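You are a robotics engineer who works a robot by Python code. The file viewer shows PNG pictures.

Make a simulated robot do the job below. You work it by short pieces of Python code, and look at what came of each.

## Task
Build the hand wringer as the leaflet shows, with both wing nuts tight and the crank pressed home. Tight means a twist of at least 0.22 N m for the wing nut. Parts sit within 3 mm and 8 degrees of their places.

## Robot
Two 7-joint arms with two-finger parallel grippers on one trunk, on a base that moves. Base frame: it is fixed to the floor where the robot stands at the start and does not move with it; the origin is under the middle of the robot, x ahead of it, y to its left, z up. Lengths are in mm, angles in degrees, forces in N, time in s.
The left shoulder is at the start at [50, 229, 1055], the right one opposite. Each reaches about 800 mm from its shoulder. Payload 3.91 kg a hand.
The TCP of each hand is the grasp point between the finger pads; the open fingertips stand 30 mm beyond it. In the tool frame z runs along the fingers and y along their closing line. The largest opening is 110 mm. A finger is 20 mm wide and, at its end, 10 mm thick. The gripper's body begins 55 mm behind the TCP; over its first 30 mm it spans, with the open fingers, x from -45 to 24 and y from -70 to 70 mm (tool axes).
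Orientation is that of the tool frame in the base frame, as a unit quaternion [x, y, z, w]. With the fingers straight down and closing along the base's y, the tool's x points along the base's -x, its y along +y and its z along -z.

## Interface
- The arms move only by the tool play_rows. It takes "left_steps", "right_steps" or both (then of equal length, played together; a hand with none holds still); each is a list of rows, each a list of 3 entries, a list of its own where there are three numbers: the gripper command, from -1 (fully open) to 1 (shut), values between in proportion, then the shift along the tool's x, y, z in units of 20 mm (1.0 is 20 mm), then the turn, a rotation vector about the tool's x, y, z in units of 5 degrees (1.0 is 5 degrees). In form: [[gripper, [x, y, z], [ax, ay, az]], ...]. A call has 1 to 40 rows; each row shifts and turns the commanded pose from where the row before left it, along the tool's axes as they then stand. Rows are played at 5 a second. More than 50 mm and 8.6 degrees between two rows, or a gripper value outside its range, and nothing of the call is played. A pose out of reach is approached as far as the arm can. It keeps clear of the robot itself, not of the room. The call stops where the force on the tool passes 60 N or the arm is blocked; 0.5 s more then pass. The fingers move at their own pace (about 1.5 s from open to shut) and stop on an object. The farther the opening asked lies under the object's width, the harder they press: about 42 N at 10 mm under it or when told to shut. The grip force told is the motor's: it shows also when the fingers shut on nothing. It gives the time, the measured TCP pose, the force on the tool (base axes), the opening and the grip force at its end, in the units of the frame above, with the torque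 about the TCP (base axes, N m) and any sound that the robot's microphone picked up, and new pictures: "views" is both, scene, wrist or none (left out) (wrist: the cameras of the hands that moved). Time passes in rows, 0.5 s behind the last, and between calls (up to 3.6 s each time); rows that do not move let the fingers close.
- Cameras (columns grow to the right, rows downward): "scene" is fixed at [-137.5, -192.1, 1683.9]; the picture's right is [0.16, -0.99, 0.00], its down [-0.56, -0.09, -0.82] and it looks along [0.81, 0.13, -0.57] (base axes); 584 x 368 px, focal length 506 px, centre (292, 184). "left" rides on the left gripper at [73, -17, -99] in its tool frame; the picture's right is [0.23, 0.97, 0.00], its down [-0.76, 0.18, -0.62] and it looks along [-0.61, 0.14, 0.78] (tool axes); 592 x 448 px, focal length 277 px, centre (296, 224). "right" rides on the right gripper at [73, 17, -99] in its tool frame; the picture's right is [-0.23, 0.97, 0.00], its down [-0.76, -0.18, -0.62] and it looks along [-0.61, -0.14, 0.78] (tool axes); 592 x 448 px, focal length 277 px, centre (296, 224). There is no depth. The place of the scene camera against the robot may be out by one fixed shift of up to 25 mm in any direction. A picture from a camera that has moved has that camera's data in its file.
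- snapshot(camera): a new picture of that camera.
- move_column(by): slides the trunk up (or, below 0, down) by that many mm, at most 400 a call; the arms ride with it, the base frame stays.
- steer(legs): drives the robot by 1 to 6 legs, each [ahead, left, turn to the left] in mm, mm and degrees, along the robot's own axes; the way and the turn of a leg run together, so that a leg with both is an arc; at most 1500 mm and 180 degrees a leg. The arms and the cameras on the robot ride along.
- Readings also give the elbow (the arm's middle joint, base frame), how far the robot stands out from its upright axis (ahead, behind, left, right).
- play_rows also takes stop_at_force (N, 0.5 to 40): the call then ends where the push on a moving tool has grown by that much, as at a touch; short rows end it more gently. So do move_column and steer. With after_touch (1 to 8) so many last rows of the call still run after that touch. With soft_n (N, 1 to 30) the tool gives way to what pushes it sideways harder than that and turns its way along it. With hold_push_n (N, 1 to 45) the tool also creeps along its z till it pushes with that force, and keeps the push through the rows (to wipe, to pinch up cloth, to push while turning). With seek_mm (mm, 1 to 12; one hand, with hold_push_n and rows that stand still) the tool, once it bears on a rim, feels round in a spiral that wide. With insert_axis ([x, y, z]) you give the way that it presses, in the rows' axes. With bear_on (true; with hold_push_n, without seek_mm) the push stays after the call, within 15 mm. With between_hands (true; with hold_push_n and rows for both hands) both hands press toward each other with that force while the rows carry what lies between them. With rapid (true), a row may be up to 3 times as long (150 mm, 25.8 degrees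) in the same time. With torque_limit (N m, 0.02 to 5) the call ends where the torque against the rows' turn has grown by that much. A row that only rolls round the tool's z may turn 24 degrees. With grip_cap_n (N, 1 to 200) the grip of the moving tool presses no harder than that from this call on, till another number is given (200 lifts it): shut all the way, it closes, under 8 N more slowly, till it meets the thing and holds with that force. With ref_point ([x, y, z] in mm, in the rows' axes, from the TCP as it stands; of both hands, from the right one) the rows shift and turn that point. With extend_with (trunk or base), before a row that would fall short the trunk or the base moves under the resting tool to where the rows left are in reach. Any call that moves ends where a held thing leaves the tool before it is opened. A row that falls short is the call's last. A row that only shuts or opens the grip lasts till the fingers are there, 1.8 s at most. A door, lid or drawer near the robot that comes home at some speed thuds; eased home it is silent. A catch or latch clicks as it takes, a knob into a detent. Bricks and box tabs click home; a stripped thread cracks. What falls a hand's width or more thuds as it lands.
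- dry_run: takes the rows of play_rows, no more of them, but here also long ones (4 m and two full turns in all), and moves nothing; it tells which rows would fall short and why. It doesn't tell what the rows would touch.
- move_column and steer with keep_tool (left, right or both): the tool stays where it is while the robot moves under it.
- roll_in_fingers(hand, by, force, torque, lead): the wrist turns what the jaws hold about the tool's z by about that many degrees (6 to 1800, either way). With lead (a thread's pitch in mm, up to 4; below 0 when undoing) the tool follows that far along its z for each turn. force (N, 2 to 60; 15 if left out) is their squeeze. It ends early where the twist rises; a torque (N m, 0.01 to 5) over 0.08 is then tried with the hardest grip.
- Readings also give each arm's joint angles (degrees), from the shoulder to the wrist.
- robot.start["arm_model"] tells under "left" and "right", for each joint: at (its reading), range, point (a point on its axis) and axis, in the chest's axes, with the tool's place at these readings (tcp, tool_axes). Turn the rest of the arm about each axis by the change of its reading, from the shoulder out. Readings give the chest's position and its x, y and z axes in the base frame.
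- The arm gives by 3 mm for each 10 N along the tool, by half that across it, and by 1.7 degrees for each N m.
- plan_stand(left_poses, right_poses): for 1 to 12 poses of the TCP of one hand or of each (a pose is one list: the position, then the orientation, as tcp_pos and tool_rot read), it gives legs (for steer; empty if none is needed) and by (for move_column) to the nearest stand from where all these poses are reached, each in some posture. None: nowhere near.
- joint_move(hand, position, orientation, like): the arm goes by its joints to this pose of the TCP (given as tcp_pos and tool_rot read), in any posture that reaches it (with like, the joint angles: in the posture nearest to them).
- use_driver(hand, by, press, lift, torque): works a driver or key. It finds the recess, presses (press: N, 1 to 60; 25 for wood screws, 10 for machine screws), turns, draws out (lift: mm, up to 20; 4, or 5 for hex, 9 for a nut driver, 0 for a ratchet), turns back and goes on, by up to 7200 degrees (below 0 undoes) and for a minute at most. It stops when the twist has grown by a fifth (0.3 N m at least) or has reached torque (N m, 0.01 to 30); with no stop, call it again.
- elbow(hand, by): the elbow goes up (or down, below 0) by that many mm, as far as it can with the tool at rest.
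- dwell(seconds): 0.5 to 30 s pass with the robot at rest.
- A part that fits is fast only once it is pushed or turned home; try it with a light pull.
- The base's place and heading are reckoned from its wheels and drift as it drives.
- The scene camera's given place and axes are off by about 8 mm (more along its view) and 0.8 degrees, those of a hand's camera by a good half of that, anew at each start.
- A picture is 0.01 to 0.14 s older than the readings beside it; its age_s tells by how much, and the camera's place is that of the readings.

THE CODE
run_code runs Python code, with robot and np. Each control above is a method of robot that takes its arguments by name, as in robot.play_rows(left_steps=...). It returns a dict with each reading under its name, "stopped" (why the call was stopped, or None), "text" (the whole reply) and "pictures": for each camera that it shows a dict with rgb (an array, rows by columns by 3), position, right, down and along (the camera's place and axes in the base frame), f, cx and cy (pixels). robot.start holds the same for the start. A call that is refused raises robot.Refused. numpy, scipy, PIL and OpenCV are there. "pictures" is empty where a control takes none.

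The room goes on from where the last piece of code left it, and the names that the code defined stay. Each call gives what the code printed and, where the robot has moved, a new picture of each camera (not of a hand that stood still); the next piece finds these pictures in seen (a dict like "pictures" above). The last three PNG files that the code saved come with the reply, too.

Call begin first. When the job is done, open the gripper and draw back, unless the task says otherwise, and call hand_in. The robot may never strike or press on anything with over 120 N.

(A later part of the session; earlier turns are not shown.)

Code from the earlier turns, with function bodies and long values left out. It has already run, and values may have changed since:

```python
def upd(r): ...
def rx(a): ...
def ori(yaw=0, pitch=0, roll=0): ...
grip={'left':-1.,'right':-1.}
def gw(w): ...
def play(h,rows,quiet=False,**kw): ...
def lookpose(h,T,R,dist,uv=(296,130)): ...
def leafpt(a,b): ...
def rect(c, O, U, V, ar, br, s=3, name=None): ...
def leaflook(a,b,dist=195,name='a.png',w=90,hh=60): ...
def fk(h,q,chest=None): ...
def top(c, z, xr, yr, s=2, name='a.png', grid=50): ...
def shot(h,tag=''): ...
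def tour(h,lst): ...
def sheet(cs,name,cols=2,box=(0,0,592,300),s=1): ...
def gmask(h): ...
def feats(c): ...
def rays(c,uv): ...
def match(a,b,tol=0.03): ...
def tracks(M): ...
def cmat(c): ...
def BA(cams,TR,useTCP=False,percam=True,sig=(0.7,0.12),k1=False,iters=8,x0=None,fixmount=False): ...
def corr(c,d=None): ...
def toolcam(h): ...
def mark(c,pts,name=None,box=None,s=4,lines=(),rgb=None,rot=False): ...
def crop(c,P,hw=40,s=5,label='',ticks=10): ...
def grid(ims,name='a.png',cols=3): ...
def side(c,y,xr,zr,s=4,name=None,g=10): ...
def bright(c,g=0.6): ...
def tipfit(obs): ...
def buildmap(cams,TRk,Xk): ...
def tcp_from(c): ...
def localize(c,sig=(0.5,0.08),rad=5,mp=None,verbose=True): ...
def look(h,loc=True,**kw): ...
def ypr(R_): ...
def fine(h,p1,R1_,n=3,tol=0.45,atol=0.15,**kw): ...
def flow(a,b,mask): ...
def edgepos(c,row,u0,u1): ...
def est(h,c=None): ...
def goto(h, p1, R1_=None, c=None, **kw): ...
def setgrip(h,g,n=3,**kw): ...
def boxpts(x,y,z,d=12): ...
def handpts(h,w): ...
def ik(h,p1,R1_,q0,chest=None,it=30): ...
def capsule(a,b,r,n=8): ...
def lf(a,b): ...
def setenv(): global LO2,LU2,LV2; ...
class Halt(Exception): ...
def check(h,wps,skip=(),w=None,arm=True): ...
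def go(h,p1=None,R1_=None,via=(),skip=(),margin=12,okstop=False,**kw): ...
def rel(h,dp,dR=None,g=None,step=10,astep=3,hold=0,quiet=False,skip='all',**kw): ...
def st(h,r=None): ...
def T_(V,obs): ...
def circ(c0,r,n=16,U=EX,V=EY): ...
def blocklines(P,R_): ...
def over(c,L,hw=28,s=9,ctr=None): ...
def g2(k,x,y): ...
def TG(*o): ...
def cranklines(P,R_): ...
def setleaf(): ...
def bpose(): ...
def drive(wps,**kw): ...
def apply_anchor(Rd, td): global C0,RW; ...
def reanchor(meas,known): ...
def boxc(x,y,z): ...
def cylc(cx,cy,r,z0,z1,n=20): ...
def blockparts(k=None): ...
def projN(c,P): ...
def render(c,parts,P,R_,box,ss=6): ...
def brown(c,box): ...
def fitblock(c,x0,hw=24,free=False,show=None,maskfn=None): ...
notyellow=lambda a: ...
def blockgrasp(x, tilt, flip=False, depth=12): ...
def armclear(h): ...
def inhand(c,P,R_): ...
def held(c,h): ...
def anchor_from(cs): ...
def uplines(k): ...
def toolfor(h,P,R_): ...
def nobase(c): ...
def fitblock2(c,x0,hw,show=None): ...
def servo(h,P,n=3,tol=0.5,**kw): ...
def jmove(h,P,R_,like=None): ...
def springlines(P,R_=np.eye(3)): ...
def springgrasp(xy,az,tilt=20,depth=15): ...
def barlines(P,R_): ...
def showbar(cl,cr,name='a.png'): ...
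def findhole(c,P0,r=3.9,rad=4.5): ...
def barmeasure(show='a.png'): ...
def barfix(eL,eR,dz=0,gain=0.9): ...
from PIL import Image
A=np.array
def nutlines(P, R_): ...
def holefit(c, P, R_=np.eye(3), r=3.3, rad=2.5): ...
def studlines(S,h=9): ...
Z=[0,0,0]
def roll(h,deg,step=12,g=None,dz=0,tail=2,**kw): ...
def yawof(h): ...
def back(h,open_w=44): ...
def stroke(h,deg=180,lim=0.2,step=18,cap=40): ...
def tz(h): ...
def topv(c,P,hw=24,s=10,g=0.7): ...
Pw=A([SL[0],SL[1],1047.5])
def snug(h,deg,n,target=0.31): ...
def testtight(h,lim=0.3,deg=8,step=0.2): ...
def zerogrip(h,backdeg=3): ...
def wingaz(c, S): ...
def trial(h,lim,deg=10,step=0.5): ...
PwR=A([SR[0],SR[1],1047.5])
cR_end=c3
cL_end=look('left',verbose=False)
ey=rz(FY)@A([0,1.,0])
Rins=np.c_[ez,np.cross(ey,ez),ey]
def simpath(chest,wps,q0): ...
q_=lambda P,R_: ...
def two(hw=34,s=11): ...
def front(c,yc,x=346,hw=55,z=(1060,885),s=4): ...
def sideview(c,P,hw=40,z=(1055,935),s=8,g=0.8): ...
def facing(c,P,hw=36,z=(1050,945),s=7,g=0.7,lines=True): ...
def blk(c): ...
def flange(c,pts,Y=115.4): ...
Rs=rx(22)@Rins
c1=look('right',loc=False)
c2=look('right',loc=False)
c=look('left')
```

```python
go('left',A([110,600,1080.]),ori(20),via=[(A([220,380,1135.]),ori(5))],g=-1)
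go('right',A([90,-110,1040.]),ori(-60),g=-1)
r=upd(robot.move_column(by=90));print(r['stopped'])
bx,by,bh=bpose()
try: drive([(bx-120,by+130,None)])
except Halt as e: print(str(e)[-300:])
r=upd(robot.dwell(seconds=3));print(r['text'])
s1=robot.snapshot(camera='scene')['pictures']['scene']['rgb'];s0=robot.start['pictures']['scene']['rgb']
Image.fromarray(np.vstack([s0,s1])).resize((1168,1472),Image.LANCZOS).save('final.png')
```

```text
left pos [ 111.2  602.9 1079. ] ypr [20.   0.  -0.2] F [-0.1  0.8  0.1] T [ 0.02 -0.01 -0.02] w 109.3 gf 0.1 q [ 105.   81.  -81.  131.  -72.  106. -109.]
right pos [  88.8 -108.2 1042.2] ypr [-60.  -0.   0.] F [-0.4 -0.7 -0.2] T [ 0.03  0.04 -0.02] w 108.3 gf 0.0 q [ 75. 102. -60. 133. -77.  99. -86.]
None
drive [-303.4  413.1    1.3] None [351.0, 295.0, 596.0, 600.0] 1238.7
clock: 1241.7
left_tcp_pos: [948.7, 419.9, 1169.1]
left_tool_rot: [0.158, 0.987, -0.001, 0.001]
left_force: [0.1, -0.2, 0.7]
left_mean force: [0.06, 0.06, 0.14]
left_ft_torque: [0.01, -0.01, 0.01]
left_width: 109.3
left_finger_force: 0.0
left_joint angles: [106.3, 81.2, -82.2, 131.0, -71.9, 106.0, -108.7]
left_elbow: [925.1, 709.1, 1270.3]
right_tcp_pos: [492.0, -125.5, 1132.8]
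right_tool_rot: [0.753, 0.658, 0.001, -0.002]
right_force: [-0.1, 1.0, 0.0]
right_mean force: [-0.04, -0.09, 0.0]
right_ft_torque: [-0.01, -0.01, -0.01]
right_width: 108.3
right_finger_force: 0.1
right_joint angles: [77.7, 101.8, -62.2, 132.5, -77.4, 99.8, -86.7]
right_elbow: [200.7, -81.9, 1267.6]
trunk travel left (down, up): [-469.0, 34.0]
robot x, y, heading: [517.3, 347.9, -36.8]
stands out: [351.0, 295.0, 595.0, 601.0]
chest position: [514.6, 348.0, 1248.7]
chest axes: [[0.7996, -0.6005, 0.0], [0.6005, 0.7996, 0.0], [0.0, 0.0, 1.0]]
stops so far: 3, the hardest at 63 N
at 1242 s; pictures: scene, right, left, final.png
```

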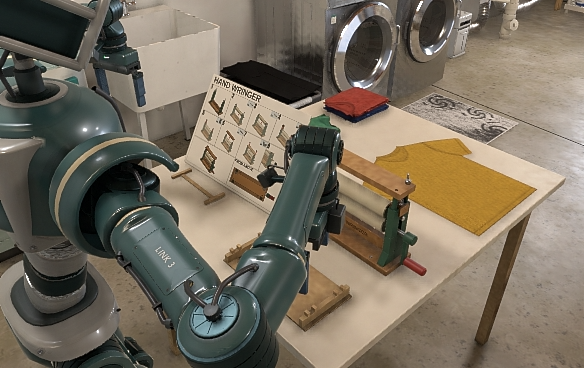

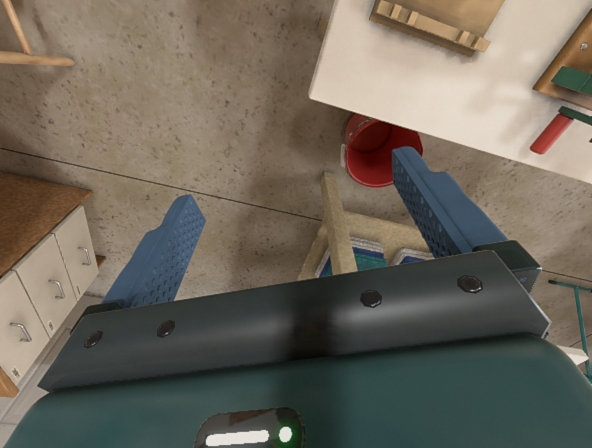

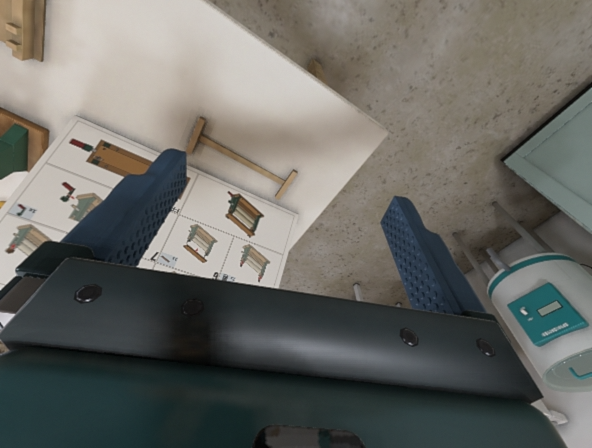

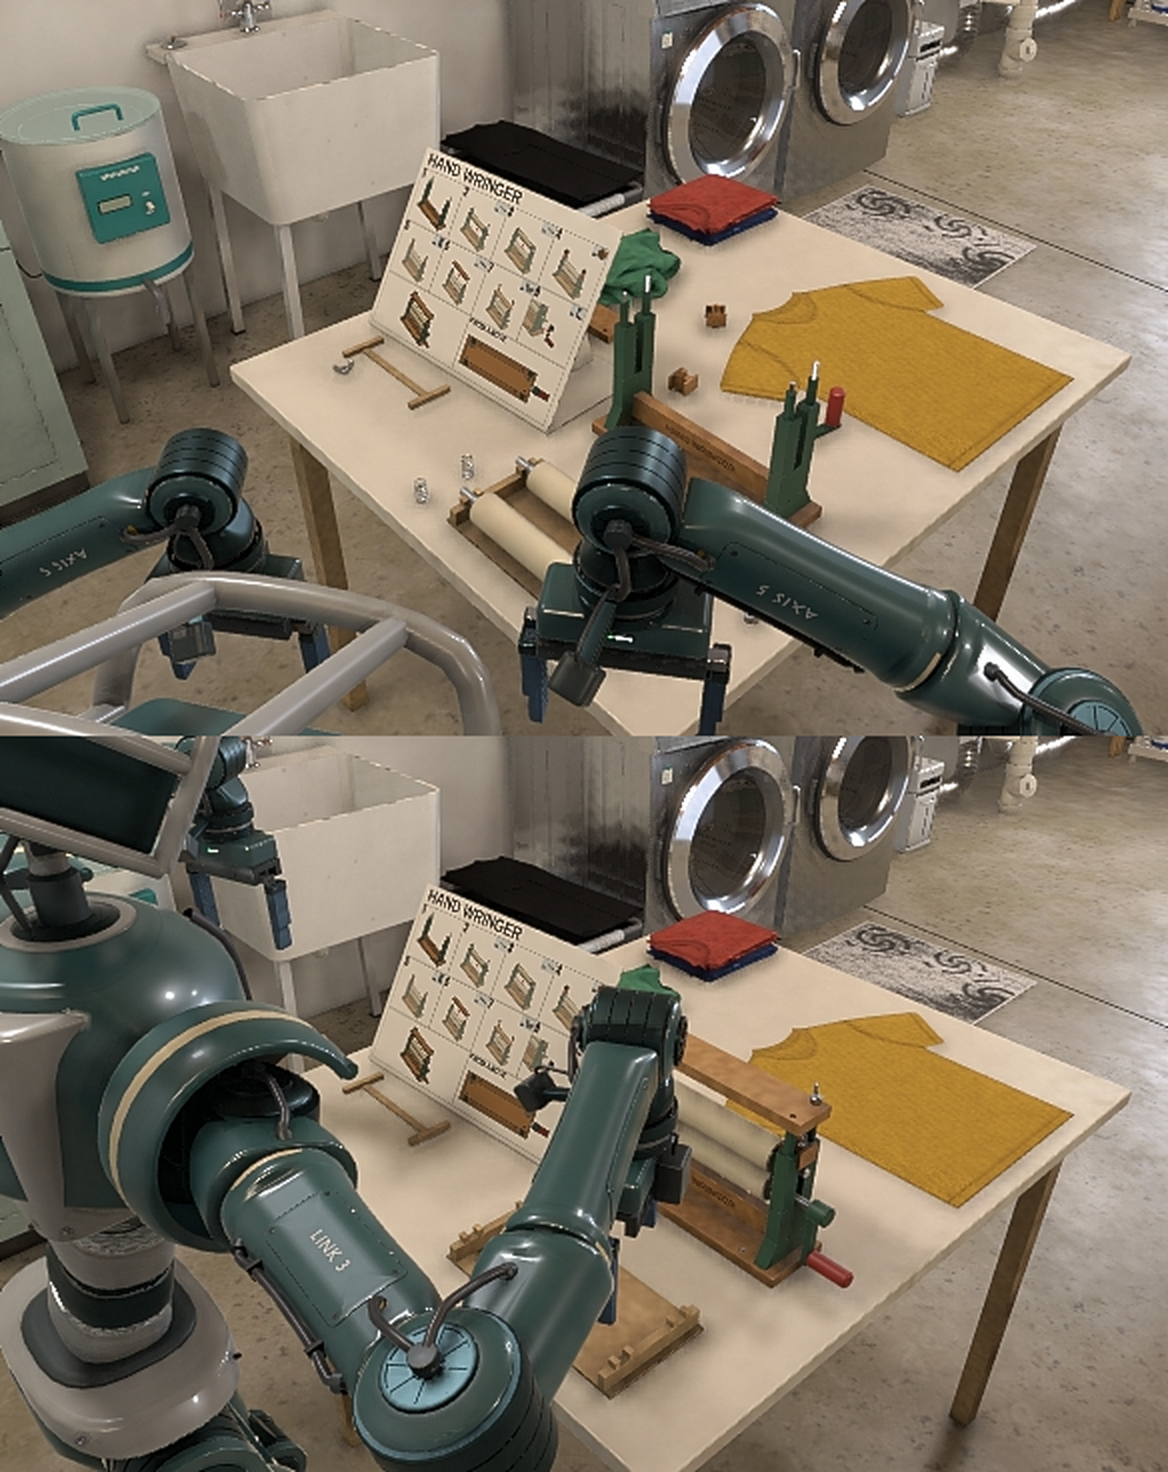

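Request:
hand_in()

```text
Handed in.
```

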